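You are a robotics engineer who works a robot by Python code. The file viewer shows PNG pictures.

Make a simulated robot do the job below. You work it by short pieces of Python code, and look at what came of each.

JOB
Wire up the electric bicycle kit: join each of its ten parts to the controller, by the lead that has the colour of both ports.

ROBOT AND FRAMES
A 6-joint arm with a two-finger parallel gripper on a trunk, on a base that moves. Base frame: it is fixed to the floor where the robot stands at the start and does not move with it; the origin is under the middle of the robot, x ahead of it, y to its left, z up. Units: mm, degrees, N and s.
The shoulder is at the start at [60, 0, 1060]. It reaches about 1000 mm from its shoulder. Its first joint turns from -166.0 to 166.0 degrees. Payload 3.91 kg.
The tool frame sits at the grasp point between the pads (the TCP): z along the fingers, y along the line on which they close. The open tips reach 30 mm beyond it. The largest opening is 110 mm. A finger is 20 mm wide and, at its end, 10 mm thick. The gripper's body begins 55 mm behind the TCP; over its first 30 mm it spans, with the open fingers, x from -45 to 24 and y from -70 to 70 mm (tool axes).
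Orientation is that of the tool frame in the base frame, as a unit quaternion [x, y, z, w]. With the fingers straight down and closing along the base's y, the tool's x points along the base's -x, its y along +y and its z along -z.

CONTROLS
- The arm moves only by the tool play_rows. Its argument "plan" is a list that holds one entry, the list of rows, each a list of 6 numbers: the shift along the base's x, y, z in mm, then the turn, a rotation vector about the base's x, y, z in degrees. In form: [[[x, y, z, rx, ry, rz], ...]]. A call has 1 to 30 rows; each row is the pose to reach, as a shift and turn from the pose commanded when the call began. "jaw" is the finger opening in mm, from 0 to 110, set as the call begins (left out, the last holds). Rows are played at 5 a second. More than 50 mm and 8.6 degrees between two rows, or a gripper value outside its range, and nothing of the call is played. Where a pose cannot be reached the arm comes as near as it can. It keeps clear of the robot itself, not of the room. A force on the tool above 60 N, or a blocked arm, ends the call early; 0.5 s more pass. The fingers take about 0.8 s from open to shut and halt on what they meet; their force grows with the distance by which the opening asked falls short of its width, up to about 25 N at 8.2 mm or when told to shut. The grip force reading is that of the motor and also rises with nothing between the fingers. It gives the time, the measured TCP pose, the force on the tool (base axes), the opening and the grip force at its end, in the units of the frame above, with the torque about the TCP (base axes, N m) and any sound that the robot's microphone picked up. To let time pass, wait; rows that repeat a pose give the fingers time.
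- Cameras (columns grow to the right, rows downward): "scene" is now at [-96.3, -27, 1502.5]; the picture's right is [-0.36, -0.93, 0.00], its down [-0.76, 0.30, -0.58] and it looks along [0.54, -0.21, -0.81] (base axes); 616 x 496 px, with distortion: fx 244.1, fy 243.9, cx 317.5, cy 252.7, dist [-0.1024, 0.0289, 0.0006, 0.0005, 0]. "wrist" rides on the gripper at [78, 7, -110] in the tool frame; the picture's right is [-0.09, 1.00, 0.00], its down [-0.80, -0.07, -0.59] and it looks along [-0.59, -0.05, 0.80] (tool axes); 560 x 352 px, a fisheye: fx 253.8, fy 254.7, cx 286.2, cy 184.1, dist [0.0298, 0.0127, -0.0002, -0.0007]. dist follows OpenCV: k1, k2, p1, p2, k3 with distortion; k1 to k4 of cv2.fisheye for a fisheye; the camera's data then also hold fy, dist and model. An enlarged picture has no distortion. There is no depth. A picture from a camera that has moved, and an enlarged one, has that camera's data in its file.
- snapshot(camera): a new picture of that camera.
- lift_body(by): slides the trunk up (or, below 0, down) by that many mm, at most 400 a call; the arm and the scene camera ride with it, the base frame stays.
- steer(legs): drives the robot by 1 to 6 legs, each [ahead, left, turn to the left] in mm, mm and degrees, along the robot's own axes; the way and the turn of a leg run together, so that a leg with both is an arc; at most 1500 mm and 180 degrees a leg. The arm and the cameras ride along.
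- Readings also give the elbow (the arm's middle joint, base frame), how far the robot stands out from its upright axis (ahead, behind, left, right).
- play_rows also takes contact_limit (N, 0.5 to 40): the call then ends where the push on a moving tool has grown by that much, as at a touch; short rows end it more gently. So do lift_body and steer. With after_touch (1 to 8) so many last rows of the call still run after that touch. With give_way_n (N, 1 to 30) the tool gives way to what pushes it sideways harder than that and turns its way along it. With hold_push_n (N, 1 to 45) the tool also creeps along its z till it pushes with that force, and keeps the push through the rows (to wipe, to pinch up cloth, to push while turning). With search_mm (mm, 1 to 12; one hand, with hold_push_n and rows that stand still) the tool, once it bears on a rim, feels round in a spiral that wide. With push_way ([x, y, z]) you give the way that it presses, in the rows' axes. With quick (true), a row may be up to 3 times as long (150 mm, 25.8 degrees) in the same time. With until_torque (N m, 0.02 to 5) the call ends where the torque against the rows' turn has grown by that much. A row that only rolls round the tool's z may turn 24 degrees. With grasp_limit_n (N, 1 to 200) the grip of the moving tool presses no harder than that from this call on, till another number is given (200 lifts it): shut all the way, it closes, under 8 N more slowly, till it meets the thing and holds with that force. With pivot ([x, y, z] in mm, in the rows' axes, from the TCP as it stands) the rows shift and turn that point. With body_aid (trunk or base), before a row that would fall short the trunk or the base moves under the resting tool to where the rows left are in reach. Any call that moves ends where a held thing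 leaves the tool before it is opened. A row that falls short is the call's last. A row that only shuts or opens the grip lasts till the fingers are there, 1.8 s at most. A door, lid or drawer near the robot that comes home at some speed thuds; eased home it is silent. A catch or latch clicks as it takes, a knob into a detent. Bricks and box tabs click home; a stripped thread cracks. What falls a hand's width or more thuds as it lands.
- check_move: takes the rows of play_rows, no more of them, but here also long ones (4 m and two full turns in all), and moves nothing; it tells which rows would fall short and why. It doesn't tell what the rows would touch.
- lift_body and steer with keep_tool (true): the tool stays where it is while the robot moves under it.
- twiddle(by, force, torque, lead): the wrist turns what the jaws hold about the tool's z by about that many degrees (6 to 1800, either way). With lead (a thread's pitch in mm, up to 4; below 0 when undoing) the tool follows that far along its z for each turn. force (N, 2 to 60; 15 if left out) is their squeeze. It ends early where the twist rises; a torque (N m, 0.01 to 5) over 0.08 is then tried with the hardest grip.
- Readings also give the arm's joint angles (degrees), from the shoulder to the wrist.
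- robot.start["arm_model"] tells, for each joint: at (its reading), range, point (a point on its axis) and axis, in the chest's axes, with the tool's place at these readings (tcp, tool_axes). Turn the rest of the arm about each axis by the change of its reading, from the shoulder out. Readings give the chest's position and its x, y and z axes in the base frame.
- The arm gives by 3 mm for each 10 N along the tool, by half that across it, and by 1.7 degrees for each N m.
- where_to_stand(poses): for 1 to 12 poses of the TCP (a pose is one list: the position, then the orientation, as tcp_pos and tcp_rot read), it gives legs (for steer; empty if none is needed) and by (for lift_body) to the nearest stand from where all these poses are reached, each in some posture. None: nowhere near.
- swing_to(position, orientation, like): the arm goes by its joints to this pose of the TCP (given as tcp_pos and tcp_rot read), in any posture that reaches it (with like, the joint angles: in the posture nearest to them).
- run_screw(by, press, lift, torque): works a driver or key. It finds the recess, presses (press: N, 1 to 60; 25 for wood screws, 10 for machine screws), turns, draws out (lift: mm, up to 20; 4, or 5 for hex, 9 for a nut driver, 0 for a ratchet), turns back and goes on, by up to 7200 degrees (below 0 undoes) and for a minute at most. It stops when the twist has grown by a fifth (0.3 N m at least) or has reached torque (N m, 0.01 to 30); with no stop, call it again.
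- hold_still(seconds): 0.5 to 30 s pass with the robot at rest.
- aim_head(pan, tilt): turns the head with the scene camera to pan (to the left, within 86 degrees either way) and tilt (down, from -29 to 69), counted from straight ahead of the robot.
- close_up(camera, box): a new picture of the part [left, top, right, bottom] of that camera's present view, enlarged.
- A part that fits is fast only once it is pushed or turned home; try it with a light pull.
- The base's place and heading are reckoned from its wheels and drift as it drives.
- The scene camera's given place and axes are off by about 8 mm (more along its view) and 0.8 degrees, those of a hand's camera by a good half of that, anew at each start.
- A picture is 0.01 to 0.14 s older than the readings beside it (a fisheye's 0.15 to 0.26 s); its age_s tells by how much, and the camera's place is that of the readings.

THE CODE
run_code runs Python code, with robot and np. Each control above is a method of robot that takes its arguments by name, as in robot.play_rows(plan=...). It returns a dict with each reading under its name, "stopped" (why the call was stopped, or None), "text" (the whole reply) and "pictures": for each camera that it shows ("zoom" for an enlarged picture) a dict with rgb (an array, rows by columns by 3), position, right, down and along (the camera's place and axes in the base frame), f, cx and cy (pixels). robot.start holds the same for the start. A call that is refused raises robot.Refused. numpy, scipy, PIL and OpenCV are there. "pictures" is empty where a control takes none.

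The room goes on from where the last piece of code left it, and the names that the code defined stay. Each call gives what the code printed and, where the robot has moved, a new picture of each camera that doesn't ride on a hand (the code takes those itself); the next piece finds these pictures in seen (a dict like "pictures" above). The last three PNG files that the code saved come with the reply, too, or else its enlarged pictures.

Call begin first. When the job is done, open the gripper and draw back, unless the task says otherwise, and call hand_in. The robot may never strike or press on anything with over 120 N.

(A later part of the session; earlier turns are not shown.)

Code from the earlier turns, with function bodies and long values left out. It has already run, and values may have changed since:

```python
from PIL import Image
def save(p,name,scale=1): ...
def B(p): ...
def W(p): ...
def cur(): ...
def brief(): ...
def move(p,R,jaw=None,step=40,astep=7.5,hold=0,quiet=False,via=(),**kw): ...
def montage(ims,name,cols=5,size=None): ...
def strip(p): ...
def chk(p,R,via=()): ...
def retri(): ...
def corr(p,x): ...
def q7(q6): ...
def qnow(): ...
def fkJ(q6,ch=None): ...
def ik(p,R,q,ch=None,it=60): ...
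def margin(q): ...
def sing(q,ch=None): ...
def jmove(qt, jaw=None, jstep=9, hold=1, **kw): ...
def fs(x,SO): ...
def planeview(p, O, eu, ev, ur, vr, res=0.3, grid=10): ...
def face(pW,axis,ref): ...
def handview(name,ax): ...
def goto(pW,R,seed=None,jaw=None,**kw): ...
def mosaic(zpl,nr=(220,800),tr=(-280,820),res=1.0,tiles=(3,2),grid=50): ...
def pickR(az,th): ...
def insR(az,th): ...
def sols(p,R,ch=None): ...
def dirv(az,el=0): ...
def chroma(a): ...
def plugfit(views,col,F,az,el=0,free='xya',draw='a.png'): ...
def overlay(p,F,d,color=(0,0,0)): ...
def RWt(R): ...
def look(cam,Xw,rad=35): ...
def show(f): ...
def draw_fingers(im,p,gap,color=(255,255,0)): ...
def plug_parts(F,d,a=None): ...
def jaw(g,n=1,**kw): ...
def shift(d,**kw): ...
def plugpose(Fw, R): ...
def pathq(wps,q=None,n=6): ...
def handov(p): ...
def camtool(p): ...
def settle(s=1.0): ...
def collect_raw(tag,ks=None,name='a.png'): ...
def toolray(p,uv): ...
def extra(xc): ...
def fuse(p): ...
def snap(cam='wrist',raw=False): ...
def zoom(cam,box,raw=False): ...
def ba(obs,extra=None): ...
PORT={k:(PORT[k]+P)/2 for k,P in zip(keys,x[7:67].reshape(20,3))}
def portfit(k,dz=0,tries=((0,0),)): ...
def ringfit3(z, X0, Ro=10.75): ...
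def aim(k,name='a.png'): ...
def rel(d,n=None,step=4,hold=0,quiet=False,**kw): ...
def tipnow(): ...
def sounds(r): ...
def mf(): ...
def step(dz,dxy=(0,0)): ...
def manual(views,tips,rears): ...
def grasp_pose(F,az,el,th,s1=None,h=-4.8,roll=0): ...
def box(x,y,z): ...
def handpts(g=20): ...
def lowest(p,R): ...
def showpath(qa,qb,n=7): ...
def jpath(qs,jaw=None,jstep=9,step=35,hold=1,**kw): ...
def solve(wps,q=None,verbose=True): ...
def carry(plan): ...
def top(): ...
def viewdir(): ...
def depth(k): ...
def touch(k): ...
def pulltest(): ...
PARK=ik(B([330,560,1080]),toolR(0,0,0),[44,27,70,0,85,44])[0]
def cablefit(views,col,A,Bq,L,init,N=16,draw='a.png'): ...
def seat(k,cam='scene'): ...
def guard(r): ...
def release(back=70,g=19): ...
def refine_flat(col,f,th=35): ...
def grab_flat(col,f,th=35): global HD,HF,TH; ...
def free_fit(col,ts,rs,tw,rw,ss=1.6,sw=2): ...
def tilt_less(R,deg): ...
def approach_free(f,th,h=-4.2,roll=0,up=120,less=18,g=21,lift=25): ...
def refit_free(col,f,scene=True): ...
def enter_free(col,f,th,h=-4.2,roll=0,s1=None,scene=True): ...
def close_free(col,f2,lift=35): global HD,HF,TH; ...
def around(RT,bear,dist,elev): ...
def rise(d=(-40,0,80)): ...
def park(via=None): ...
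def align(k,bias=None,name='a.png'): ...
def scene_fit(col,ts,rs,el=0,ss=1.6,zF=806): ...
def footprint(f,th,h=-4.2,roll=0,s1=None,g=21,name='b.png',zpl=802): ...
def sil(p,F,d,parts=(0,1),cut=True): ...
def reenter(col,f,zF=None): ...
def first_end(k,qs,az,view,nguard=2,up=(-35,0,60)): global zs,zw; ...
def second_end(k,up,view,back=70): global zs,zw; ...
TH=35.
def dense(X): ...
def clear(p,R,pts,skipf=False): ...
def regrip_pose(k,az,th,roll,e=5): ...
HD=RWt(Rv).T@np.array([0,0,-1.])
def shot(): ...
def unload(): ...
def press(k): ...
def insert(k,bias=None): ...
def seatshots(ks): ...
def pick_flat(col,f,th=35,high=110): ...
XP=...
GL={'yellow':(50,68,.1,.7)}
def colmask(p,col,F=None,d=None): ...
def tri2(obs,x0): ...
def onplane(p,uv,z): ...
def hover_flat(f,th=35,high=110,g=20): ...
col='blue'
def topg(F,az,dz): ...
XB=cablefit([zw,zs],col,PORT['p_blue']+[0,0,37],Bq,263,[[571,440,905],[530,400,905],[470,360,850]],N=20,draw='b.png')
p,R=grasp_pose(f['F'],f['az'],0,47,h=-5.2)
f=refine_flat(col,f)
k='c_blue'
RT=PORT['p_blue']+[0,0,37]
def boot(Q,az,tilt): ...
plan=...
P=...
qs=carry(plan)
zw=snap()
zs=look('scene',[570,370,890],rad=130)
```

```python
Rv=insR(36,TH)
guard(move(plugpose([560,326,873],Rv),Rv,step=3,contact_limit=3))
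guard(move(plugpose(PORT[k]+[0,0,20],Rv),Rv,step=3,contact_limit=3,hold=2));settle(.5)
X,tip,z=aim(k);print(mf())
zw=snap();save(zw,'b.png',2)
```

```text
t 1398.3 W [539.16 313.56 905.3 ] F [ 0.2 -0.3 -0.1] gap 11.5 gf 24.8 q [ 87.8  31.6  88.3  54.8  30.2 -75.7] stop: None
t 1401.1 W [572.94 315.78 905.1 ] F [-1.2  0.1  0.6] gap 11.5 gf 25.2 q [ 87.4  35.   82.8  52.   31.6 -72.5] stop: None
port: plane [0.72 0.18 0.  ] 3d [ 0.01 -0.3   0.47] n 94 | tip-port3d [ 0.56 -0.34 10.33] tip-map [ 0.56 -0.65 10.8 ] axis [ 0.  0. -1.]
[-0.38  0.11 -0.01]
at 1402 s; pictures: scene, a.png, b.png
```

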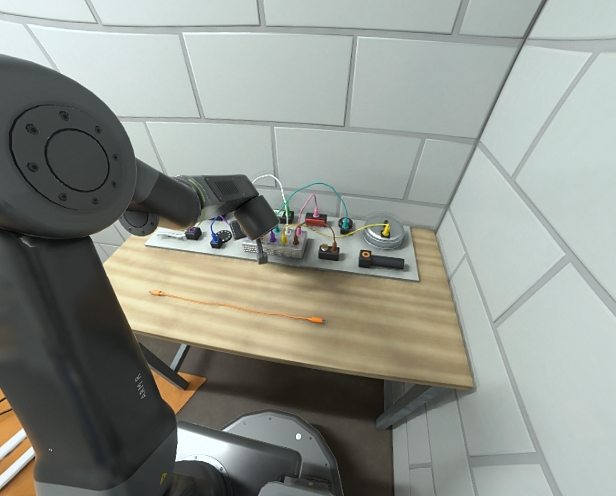

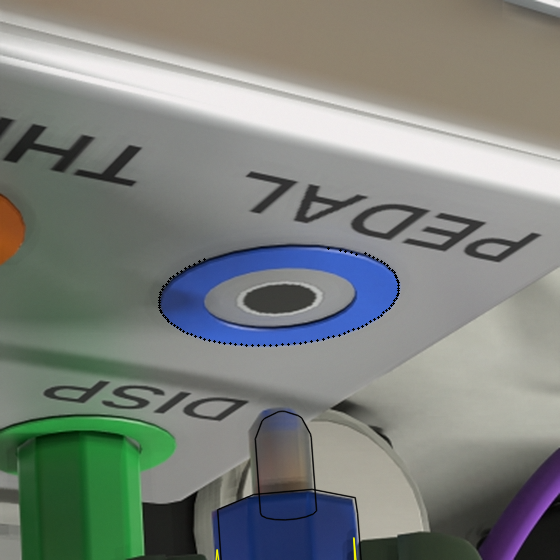

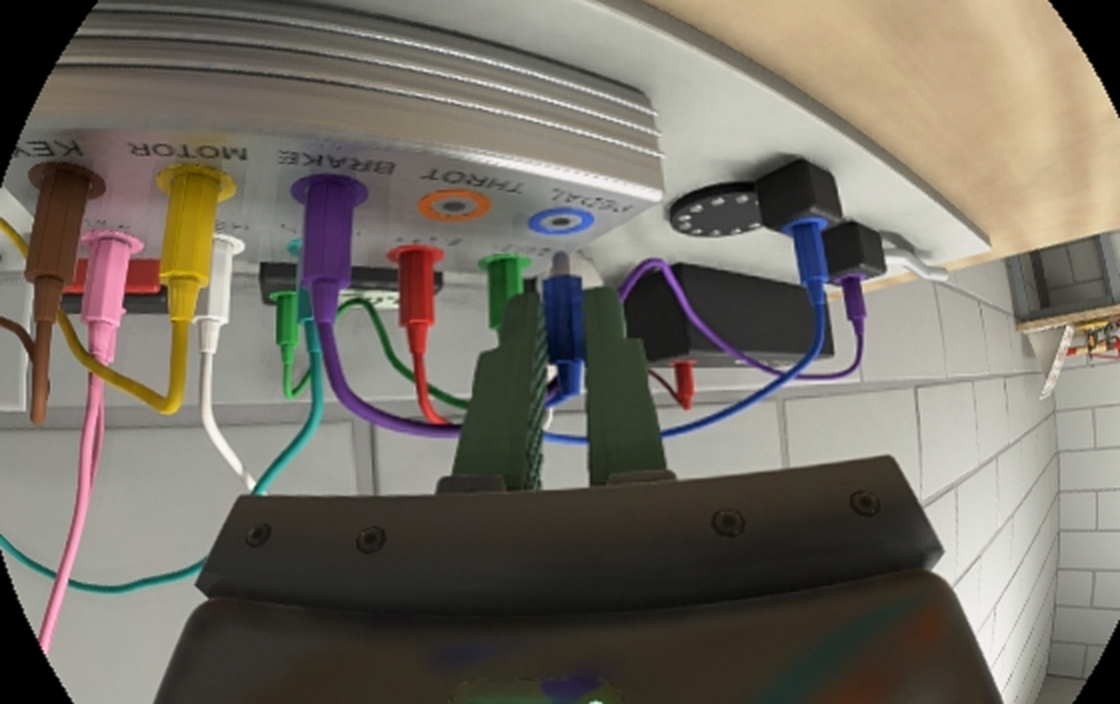

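```python
ok=insert(k)
if ok:
    release(70);rise([-35,0,60]);settle(.5)
    zw=snap();save(zw,'b.png',2)
    sh=seatshots(['c_blue','p_blue','c_purple','p_purple'])
    jpath(solve([([440,330,1040],tilt_less(cur()[1],25))])+[PARK]);settle(.5)
    zs=look('scene',[600,340,880],rad=170);save(zs,'c.png',1.6)
print(ok)
```

```text
port: plane [0.72 0.18 0.  ] 3d [-0.06 -0.35  0.5 ] n 97 | tip-port3d [ 0.86 -0.62 10.3 ] tip-map [ 0.8  -0.97 10.8 ] axis [ 0.  0. -1.]
port: plane [ 0.19 -0.7   0.  ] 3d [-0.87 -1.41  0.58] n 83 | tip-port3d [-0.43  0.21  4.05] tip-map [-1.3  -1.2   4.63] axis [ 0.  0. -1.]
touch: tip [ 0.05 -1.11 -3.47] F [ 0.29  1.69 -0.74] stopped []
  dz -4 tip [-0.6  -1.31 -4.17] F [-0.61  2.37  6.72] []
  dz -1.8 tip [ 0.36 -0.34 -4.59] F [-1.01  2.57  9.37] []
  dz -1.8 tip [-0.76 -1.74 -5.59] F [-1.37  3.62 10.88] []
  dz -1.8 tip [ 0.9  -1.29 -7.59] F [-1.4   3.06  8.99] ['heard: snap']
  dz -1.8 tip [-0.82 -1.65 -9.93] F [-1.42  2.9   9.4 ] []
  dz -1.8 tip [-0.5  -1.76 -9.87] F [-1.39  3.27 13.98] []
  dz -1.8 tip [-0.57 -1.69 -9.83] F [-1.91  4.1  16.25] []
  dz 6.0 tip [-0.67 -1.6  -9.88] F [-0.81  3.18  5.18] []
  dz 1.3 tip [-0.75 -1.66 -9.88] F [-0.23  2.49  0.9 ] []
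final tip [-0.54 -1.53 -9.18] ok True
t 1417.4 W [571.18 313.96 883.5 ] F [0.  0.  0.6] gap 19.4 gf 0.0 q [ 87.8  36.7  83.5  54.9  30.6 -76.2] stop: None
t 1420.8 W [529.99 284.08 932.4 ] F [-0.6  0.6  0.4] gap 19.4 gf 0.1 q [ 91.2  28.2  88.1  51.3  35.2 -73.8] stop: None
t 1424.1 W [496.83 283.62 992.  ] F [-1.  -0.5  0.3] gap 19.4 gf 0.0 q [ 90.6  19.3  90.2  44.4  39.5 -64.8] stop: None
[ 75.  14.  86.   9.  60. -25.] sing 64 lowz 964 maxn 532
t 1428.5 W [ 326.98  559.91 1078.4 ] F [-0.1 -1.1  0.2] gap 19.4 gf 0.0 q [40.1 20.9 70.1 -0.3 89.2 49.1] stop: None
True
at 1429 s; pictures: scene, a.png, b.png, c.png
```

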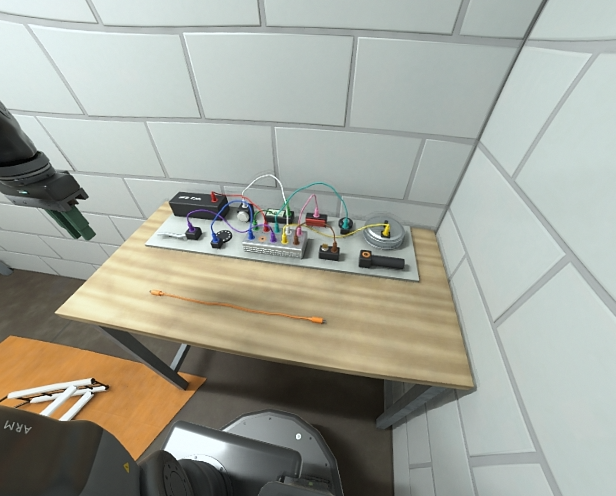

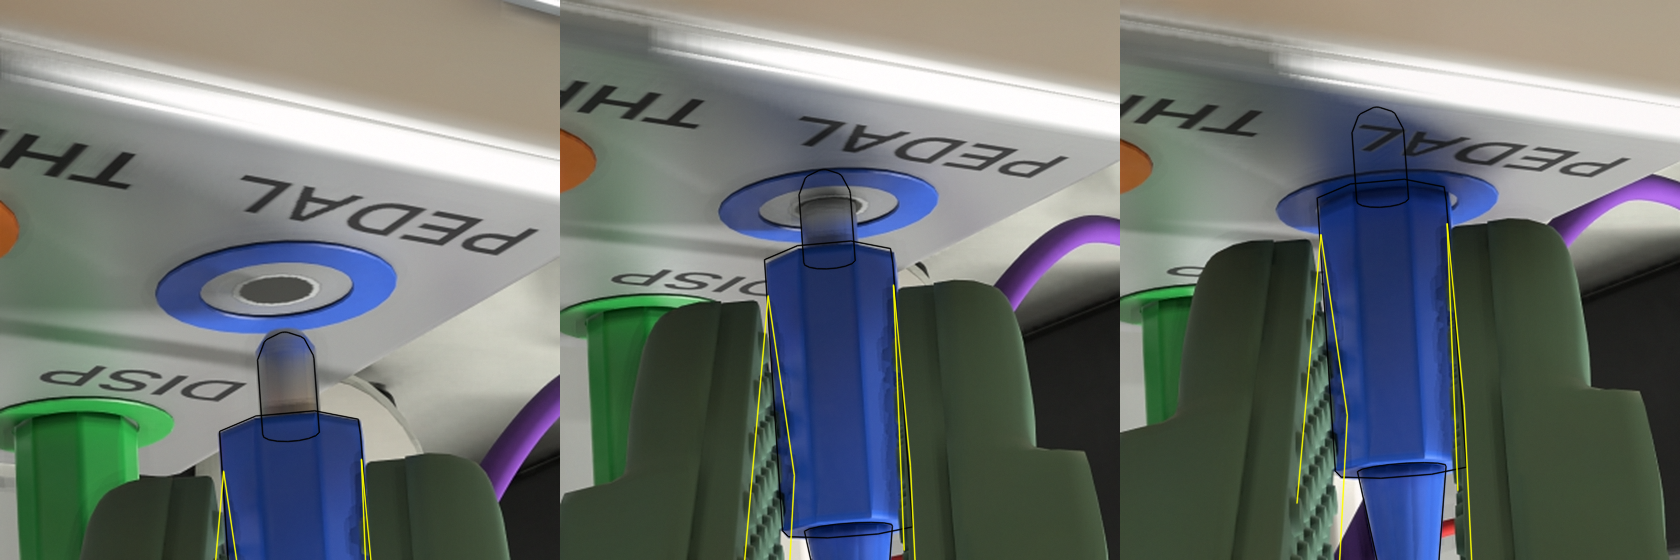

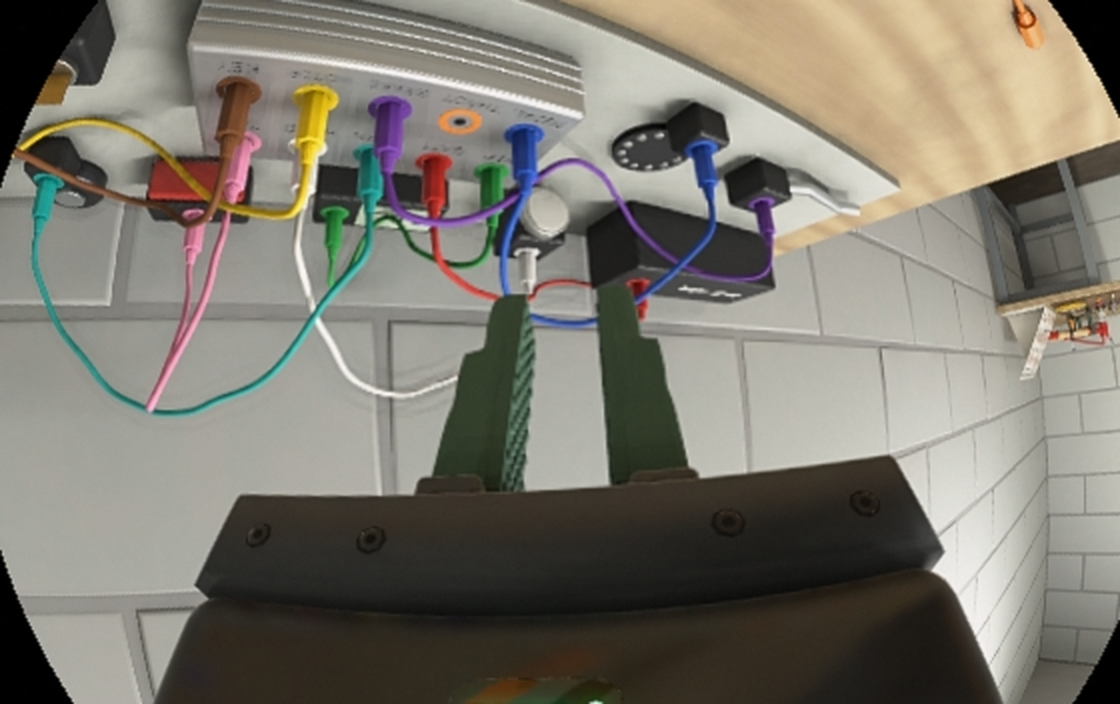

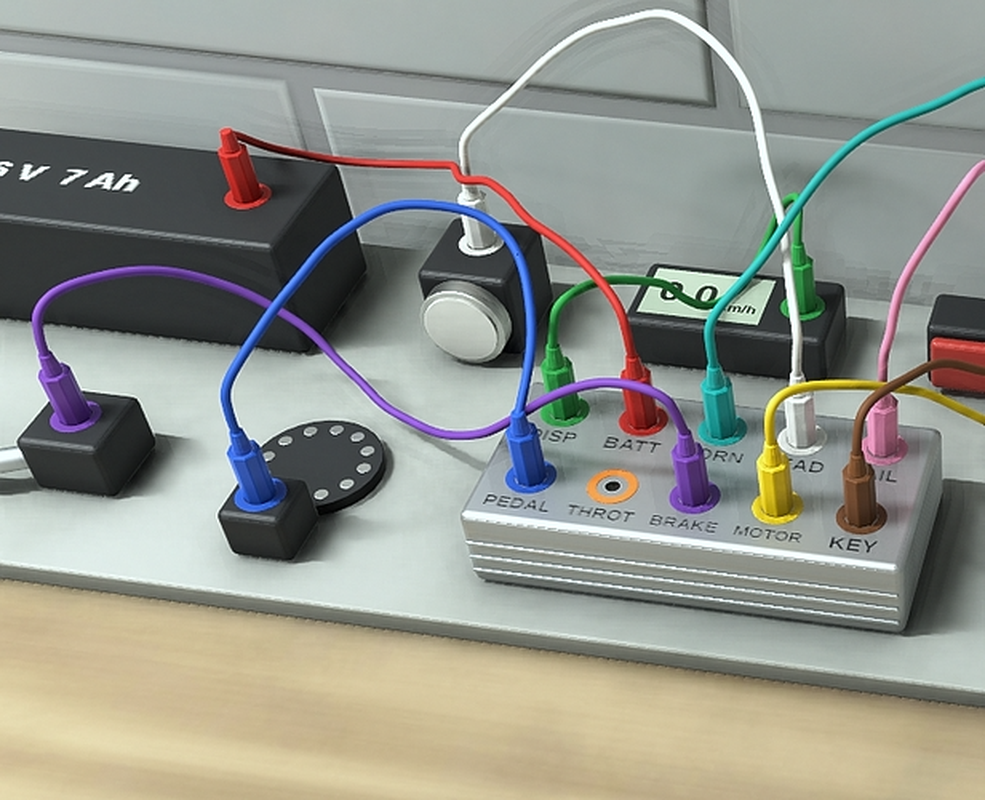

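```python
montage(sh,'c.png')
XP=cablefit([zw,zs],'purple',PORT['c_purple']+[0,0,37],PORT['p_purple']+[0,0,37],421,list(XP[1:-1]),N=20,draw=None);print(XP[:7].round(0).tolist())
XB=cablefit([zw,zs],'blue',PORT['c_blue']+[0,0,37],PORT['p_blue']+[0,0,37],263,[[610,330,925],[630,360,960],[620,420,950],[580,445,905]],N=16,draw='b.png');print(XB[:9].round(0).tolist())
col='orange';k='c_orange'
v=look('scene',[372,78,806],rad=45)
f=plugfit([v],col,[372,65,806],-88);show(f)
```

```text
[[592.0, 258.0, 889.0], [598.0, 272.0, 903.0], [600.0, 292.0, 904.0], [600.0, 312.0, 896.0], [598.0, 329.0, 883.0], [595.0, 346.0, 869.0], [601.0, 362.0, 858.0]]
[[590.0, 330.0, 889.0], [600.0, 325.0, 901.0], [611.0, 324.0, 913.0], [623.0, 329.0, 923.0], [633.0, 339.0, 931.0], [641.0, 352.0, 940.0], [651.0, 364.0, 939.0], [657.0, 379.0, 939.0], [656.0, 394.0, 938.0]]
{'F': array([372.81,  68.25, 806.  ]), 'az': -89.05, 'el': 0.0, 'score': 0.92}
at 1429 s; pictures: c.png, b.png, a.png
```

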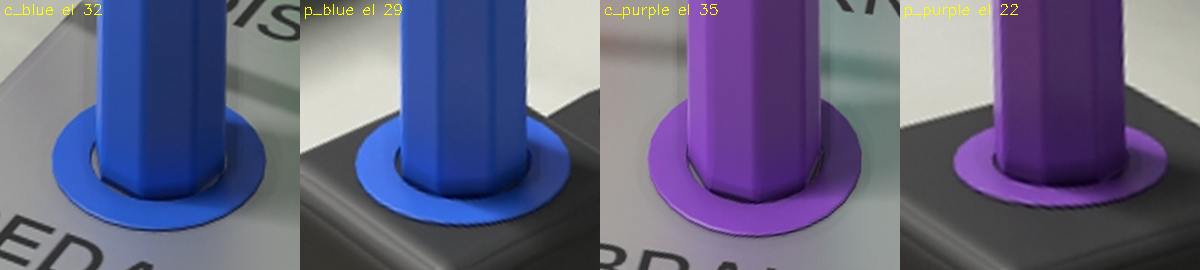

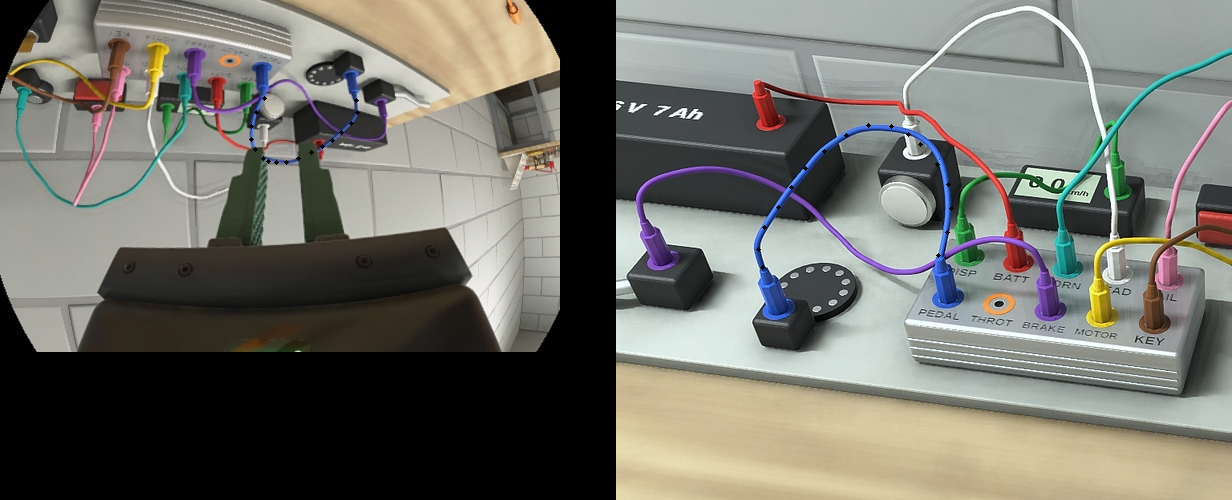

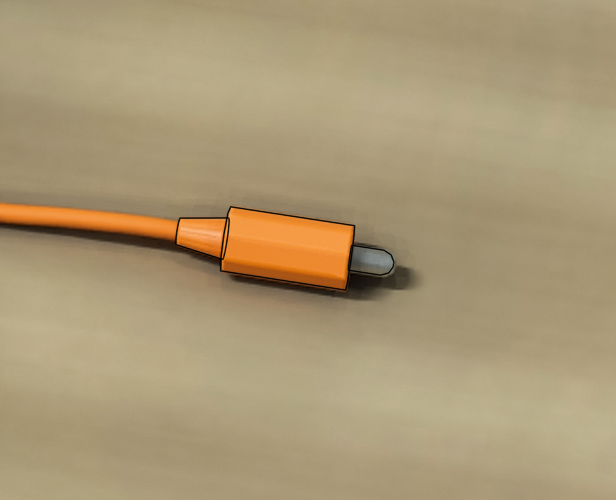

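```python
hover_flat(f,g=22)
zw=look('wrist',f['F']-dirv(f['az'])*13,rad=32)
f2=plugfit([zw],col,f['F'],f['az']);show(f2)
Image.fromarray((colmask(zw,col)*255).astype(np.uint8)).save('c.png')
```

```text
[ 79.  25. 110. -58.  72. -47.] low 939 maxn 459
t 1434.2 W [370.31 122.81 963.6 ] F [ 0.7 -0.7 -0.9] gap 22.3 gf 0.0 q [ 78.6  24.9 110.  -57.8  72.2 -47.4] stop: None
t 1435.5 W [370.95 120.41 857.6 ] F [ 0.8  0.6 -0.4] gap 22.3 gf 0.0 q [ 80.   37.8 115.3 -65.5  62.7 -30.4] stop: None
{'F': array([372.96,  66.33, 806.  ]), 'az': -89.2, 'el': 0.0, 'score': 0.95}
at 1436 s; pictures: scene, a.png, c.png
```

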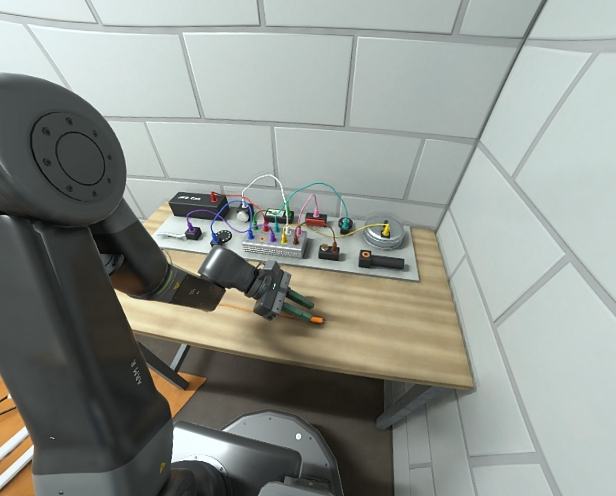

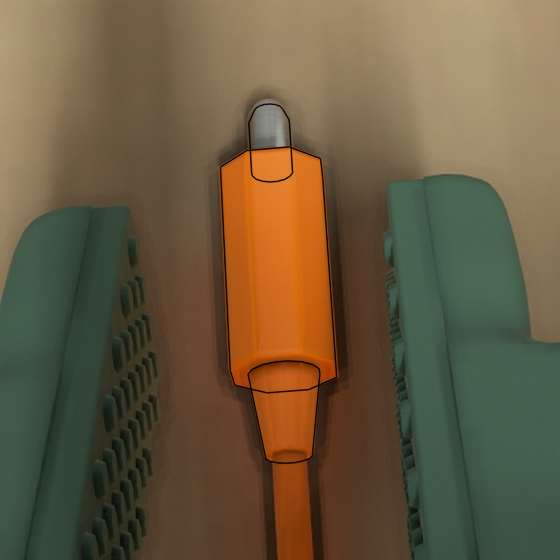

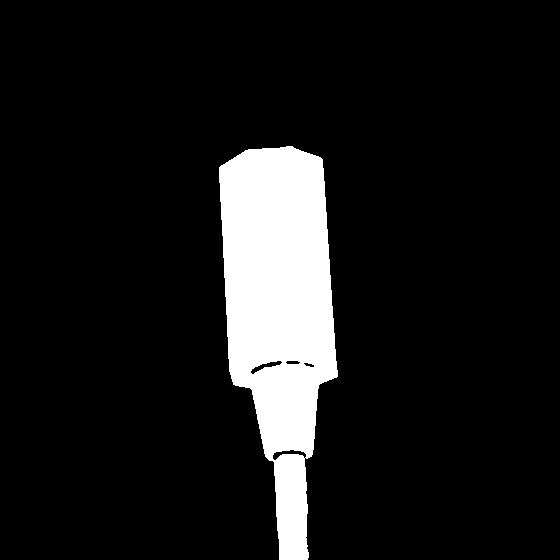

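```python
GL['orange']=(10,38,.74,.2)
grab_flat(col,f2,35)
plan=[([372,90,920],90,-40),([372,170,1010],85,0)]
qs=carry(plan);guard(jpath(qs,step=15));settle(.5)
zs=look('scene',[372,260,960],rad=230);save(zs,'c.png',1.6)
zw=snap();save(zw,'b.png',2)
```

```text
{'F': array([372.47,  67.26, 806.  ]), 'az': -89.19, 'el': 0.0, 'score': 1.0}
corr [ -0.22   0.01 -12.77]
corner z 800.7973895906118 True
{'F': array([371.9 ,  66.83, 806.8 ]), 'az': -89.36, 'el': 0.0, 'score': 0.98}
in hand [ 4.13 -0.06 39.77] [0.57 0.   0.82]
t 1442.4 W [372.97 102.02 825.2 ] F [0.1 0.  0.2] gap 11.1 gf 24.9 q [ 83.4  42.2 116.3 -71.6  59.6 -24.6] stop: None
t 1443.8 W [373.83 106.92 860.5 ] F [-0.8  0.2  0.5] gap 11.1 gf 25.2 q [ 82.3  37.4 115.3 -67.6  62.  -30.7] stop: None
slip [ 0.73 -0.33]
finger end above the face 5.3867448259896005 TH 34.902120788913564
[ 82.  23. 107. -45.  65. -58.] sing 88 lowz 834 maxn 432
[ 91.  13.  84.  -0.  82. -86.] sing 99 lowz 919 maxn 432
t 1448.5 W [ 371.68  174.1  1050.6 ] F [ 0.6 -0.6  0. ] gap 11.1 gf 25.3 q [ 90.7  12.9  84.3  -0.3  82.7 -86.1] stop: None
at 1449 s; pictures: scene, a.png, c.png, b.png
```

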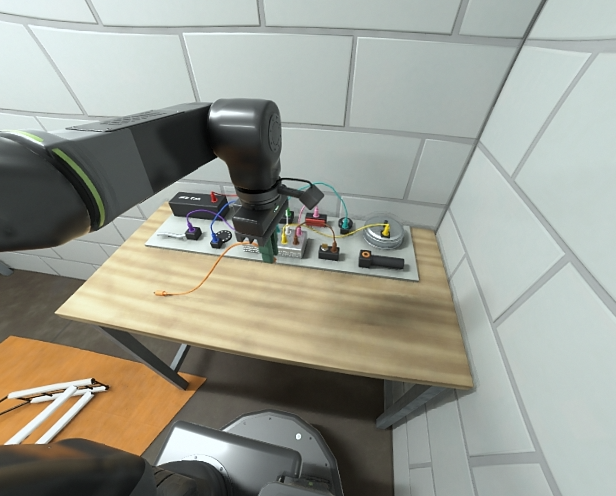

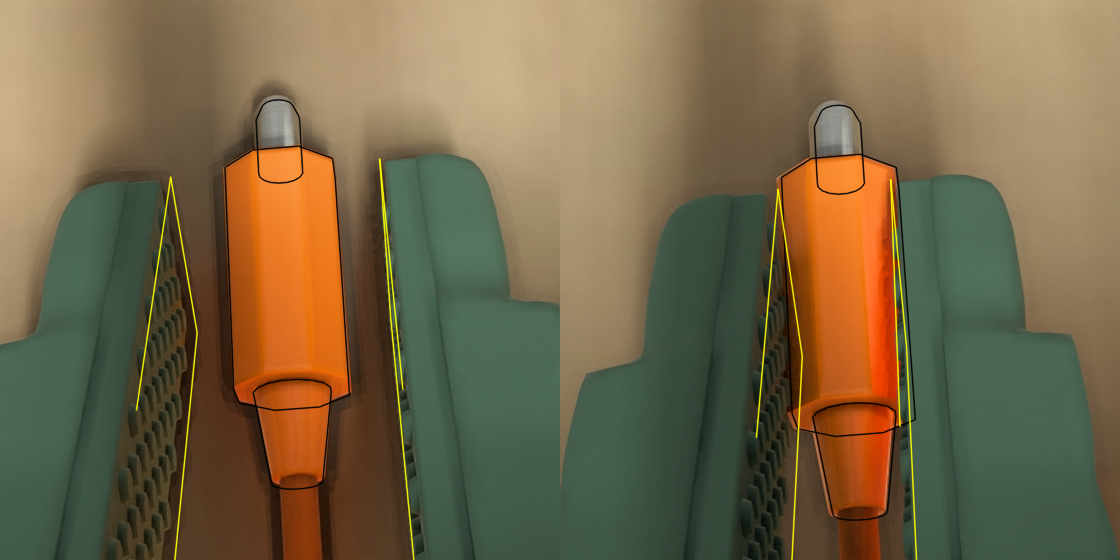

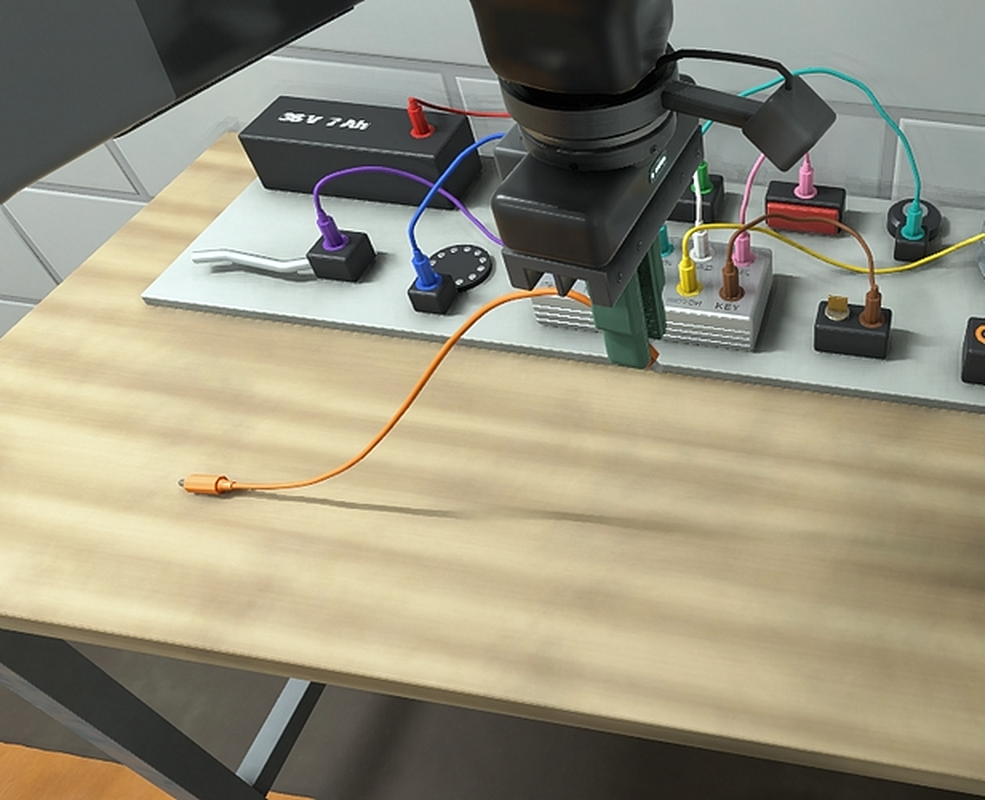

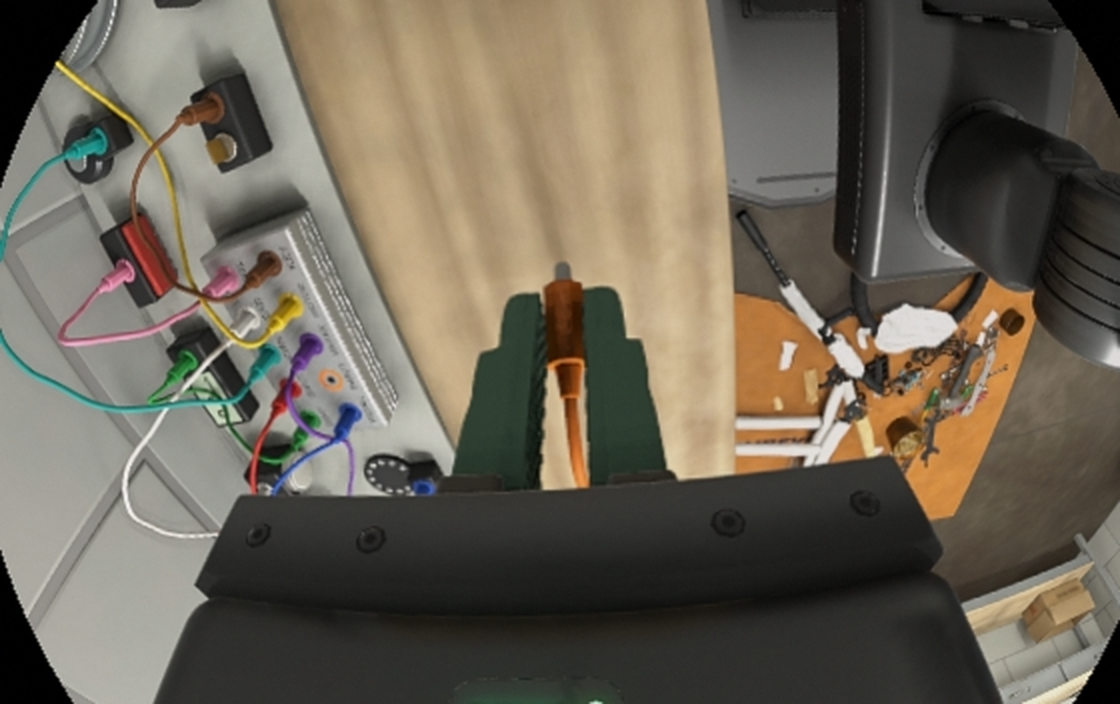

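```python
plan=[([368,300,1140],80,10),([362,390,1235],65,25),([362,300,1240],0,28),([380,120,1240],-50,30),([400,-30,1235],-80,33)]
qs=carry(plan)
for q in qs:
    p,R,J,pts=fkJ(q);print([W(x).round(0) for x in pts[-4:]])
guard(jpath(qs[:2],step=14,jstep=4));settle(1.0)
zs=snap('scene')
guard(jpath(qs[2:],step=12,jstep=3));settle(1.5)
zs=look('scene',[400,-40,900],rad=260);save(zs,'c.png',1.6)
zw=snap();save(zw,'b.png',2)
```

```text
[ 78.   9.  67.   9. 100. -66.] sing 120 lowz 1021 maxn 437
[ 71.   5.  57.  18.  99. -41.] sing 111 lowz 1149 maxn 425
[ 66.  -3.  69. -11.  88.  22.] sing 98 lowz 1239 maxn 406
[ 86.   4.  66. -24.  91.  49.] sing 98 lowz 1245 maxn 408
[102.  17.  55. -30.  93.  61.] sing 98 lowz 1241 maxn 450
[array([  -8.,  252., 1354.]), array([ 113.,  277., 1334.]), array([ 361.,  262., 1382.]), array([ 363.,  274., 1313.])]
[array([ -33.,  246., 1355.]), array([  86.,  286., 1364.]), array([ 320.,  300., 1459.]), array([ 332.,  327., 1396.])]
[array([ -91.,  220., 1349.]), array([  24.,  270., 1349.]), array([ 251.,  300., 1459.]), array([ 284.,  300., 1397.])]
[array([ -46.,  248., 1354.]), array([  79.,  256., 1347.]), array([ 304.,  211., 1455.]), array([ 326.,  184., 1394.])]
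[array([  52.,  231., 1348.]), array([ 174.,  203., 1336.]), array([ 377.,   98., 1443.]), array([ 384.,   60., 1385.])]
t 1454.1 W [ 356.28  379.11 1273.2 ] F [-0.7  0.3  0.1] gap 11.1 gf 25.1 q [ 70.9   5.6  56.6  18.4  99.6 -41. ] stop: None
t 1461.8 W [ 367.36  203.86 1277.7 ] F [ 0.  -1.2  0.4] gap 11.2 gf 24.7 q [ 77.2   1.   67.6 -19.2  89.8  38.9] stop: None
t 1466.4 W [ 394.66  -11.19 1271.4 ] F [-0.2  0.8 -0.6] gap 11.2 gf 25.2 q [102.5  16.9  54.8 -30.   93.3  61. ] stop: None
at 1469 s; pictures: scene, c.png, b.png
```

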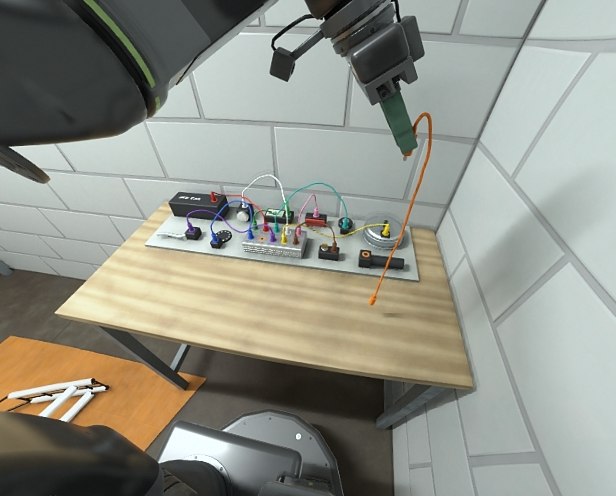

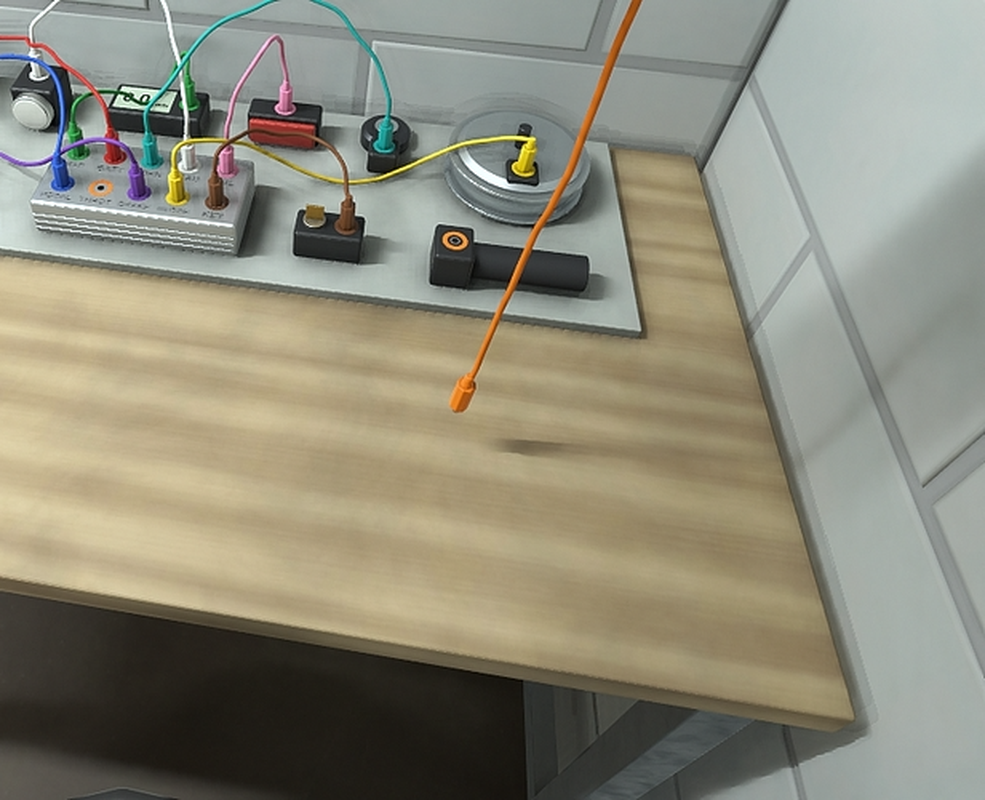

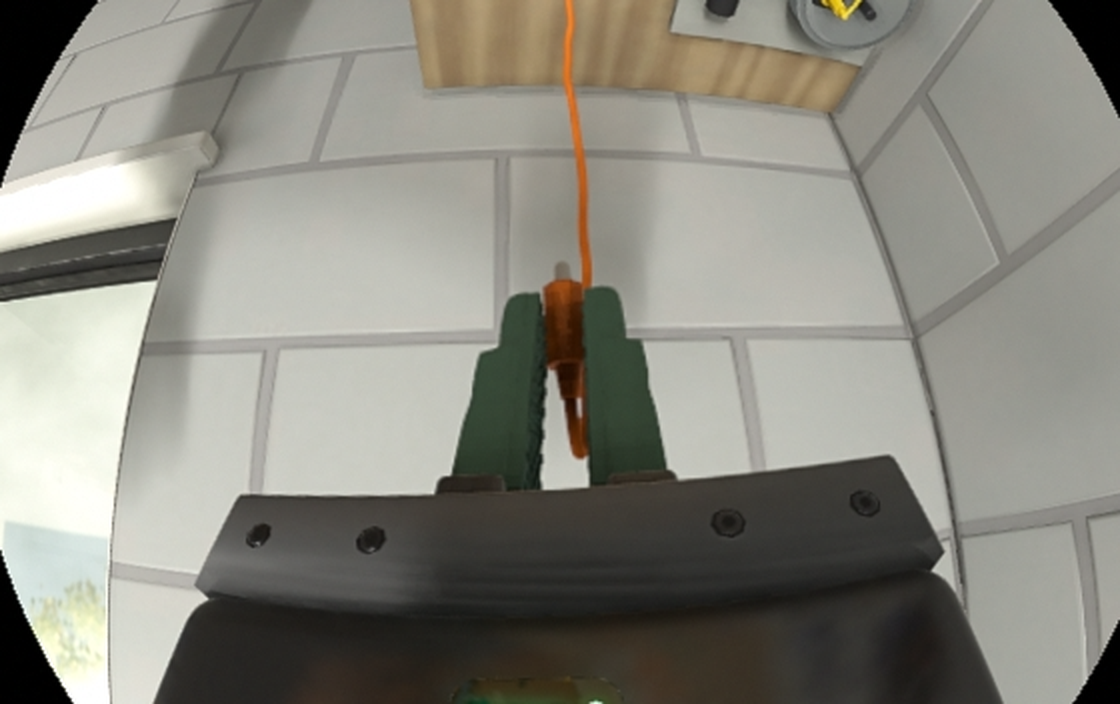

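```python
plan=[([402,-45,1178],-82,33),([400,20,1140],-88,28),([395,120,1070],-90,22),([395,220,985],-88,20),([410,305,925],-80,22)]
qs=carry(plan)
guard(jpath(qs[:1],step=8));guard(jpath(qs[1:],step=10));settle(.5)
zs=look('scene',[450,130,860],rad=260);save(zs,'c.png',1.6)
```

```text
[104.  17.  64. -30.  86.  66.] sing 98 lowz 1184 maxn 453
[ 97.  16.  69. -28.  90.  79.] sing 102 lowz 1147 maxn 456
[ 87.  15.  79. -22.  87.  94.] sing 110 lowz 1078 maxn 457
[ 74.  17.  90. -20.  79. 108.] sing 117 lowz 993 maxn 456
[ 63.  24.  92. -22.  72. 115.] sing 111 lowz 933 maxn 463
t 1473.3 W [ 397.99  -25.61 1214.3 ] F [ 0.5 -0.8 -0.9] gap 11.2 gf 24.9 q [103.9  17.2  63.8 -30.4  85.8  66. ] stop: None
t 1479.7 W [ 397.83  196.81 1054.  ] F [-0.6  0.5 -0.6] gap 11.2 gf 24.7 q [ 78.6  16.   86.  -20.5  81.6 103.2] stop: None
t 1484.0 W [407.11 317.63 963.8 ] F [ 0.6 -0.5 -0.4] gap 11.2 gf 24.7 q [ 62.8  23.6  92.3 -22.2  72.1 114.8] stop: None
at 1485 s; pictures: scene, c.png
```

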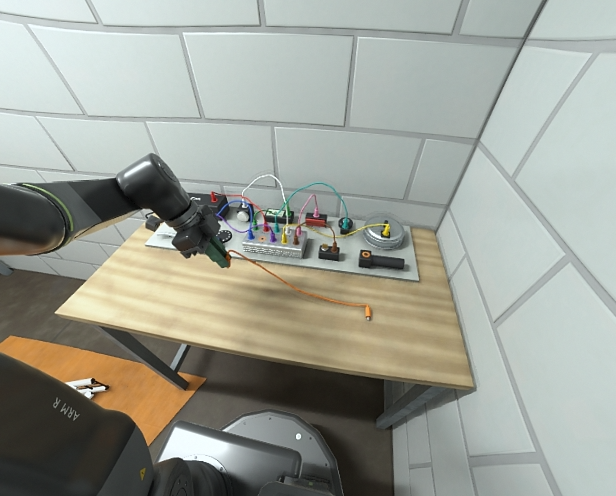

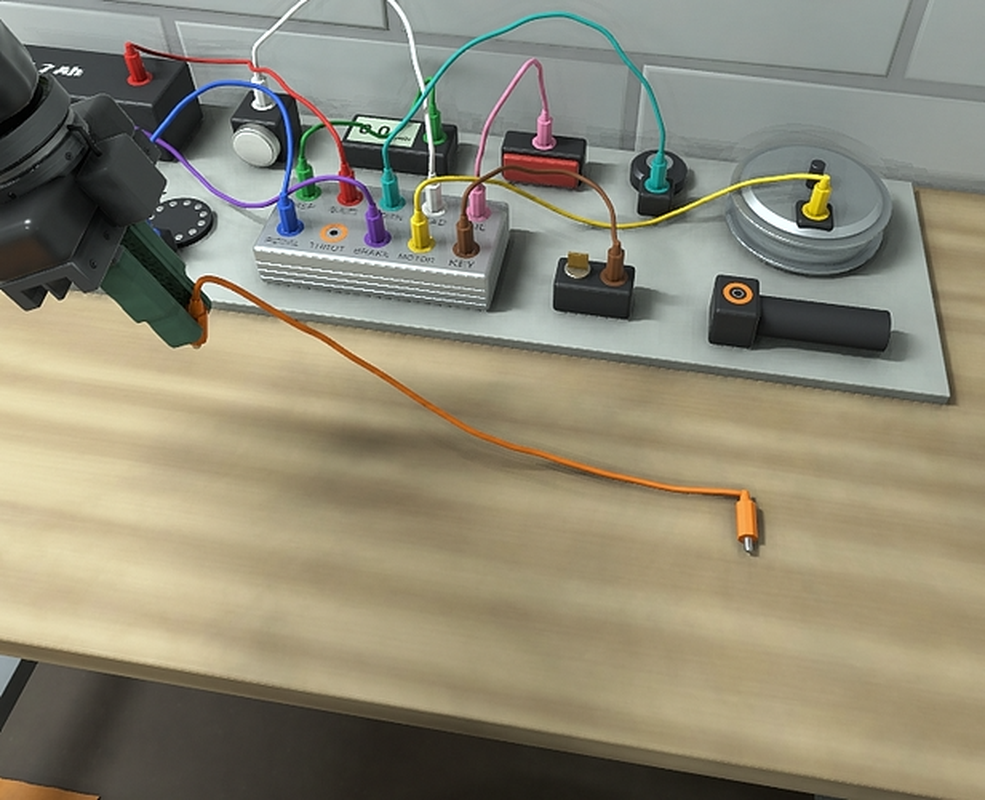

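```python
qs=carry([([385,385,915],-80,22)])
guard(jpath(qs,step=8));settle(.5)
zs=look('scene',[450,170,860],rad=260);save(zs,'c.png',1.6)
```

```text
[ 52.  25.  91. -20.  75. 125.] sing 112 lowz 923 maxn 463
t 1487.2 W [382.66 397.26 953.5 ] F [-0.4 -0.4  0. ] gap 11.2 gf 24.8 q [ 52.2  25.3  91.6 -20.5  74.4 124.7] stop: None
at 1488 s; pictures: scene, c.png
```

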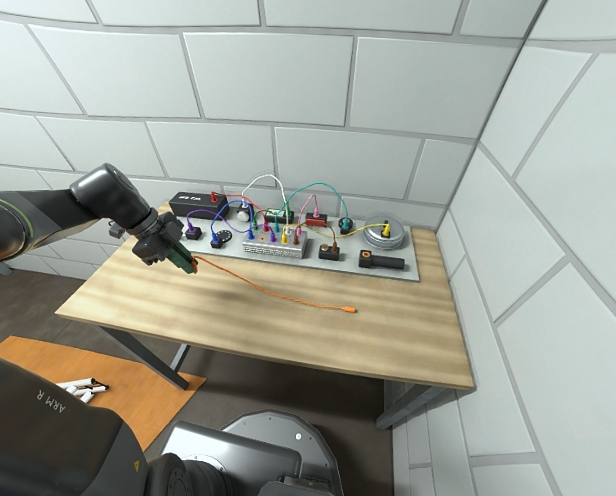

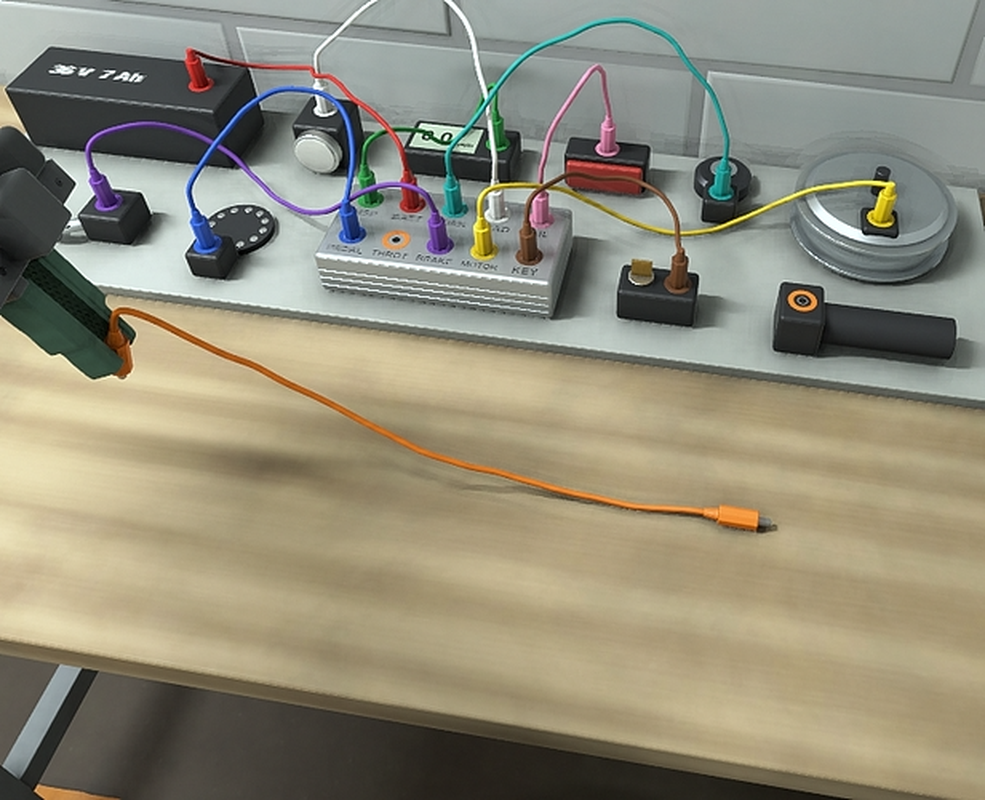

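```python
plan=[([440,345,910],-70,22),([510,312,900],-50,27),([555,297,884],-24,32),([568,295,875],-9,TH)]
qs=carry(plan)
guard(jpath(qs[:2],step=10));guard(jpath(qs[2:],step=6,contact_limit=3))
Rv=insR(-8,TH);guard(move(plugpose(PORT[k]+[0,0,20],Rv),Rv,step=3,contact_limit=3,hold=2));settle(.5)
X,tip,z=aim(k);print(mf())
zw=snap();save(zw,'b.png',2)
zs=look('scene',[500,150,860],rad=220);save(zs,'c.png',1.6)
```

```text
[ 60.  28.  89. -24.  68. 109.] sing 106 lowz 918 maxn 489
[ 66.  31.  89. -32.  56.  91.] sing 87 lowz 907 maxn 541
[ 71.  32.  94. -38.  36.  70.] sing 54 lowz 890 maxn 570
[ 75.  32.  97. -36.  23.  54.] sing 34 lowz 880 maxn 577
t 1491.4 W [500.37 323.02 937.9 ] F [ 0.6 -0.8 -0.7] gap 11.1 gf 24.8 q [ 65.5  31.1  89.1 -32.   55.9  91.2] stop: None
t 1494.6 W [549.33 298.62 911.5 ] F [ 0.2 -1.4  0.2] gap 11.1 gf 25.0 q [ 74.6  32.   96.5 -35.7  22.8  53.4] stop: None
t 1496.9 W [571.28 296.32 907.5 ] F [-0.6 -0.2  0.2] gap 11.1 gf 25.4 q [ 75.5  34.5  92.4 -32.6  23.7  48.6] stop: None
port: plane [-0.01 -1.23  0.  ] 3d [ 1.   -1.46 -0.66] n 119 | tip-port3d [-1.66  0.87 10.6 ] tip-map [-0.67 -0.59  9.94] axis [-0. -0. -1.]
[-0.32  0.02  0.28]
at 1497 s; pictures: scene, a.png, b.png, c.png
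```

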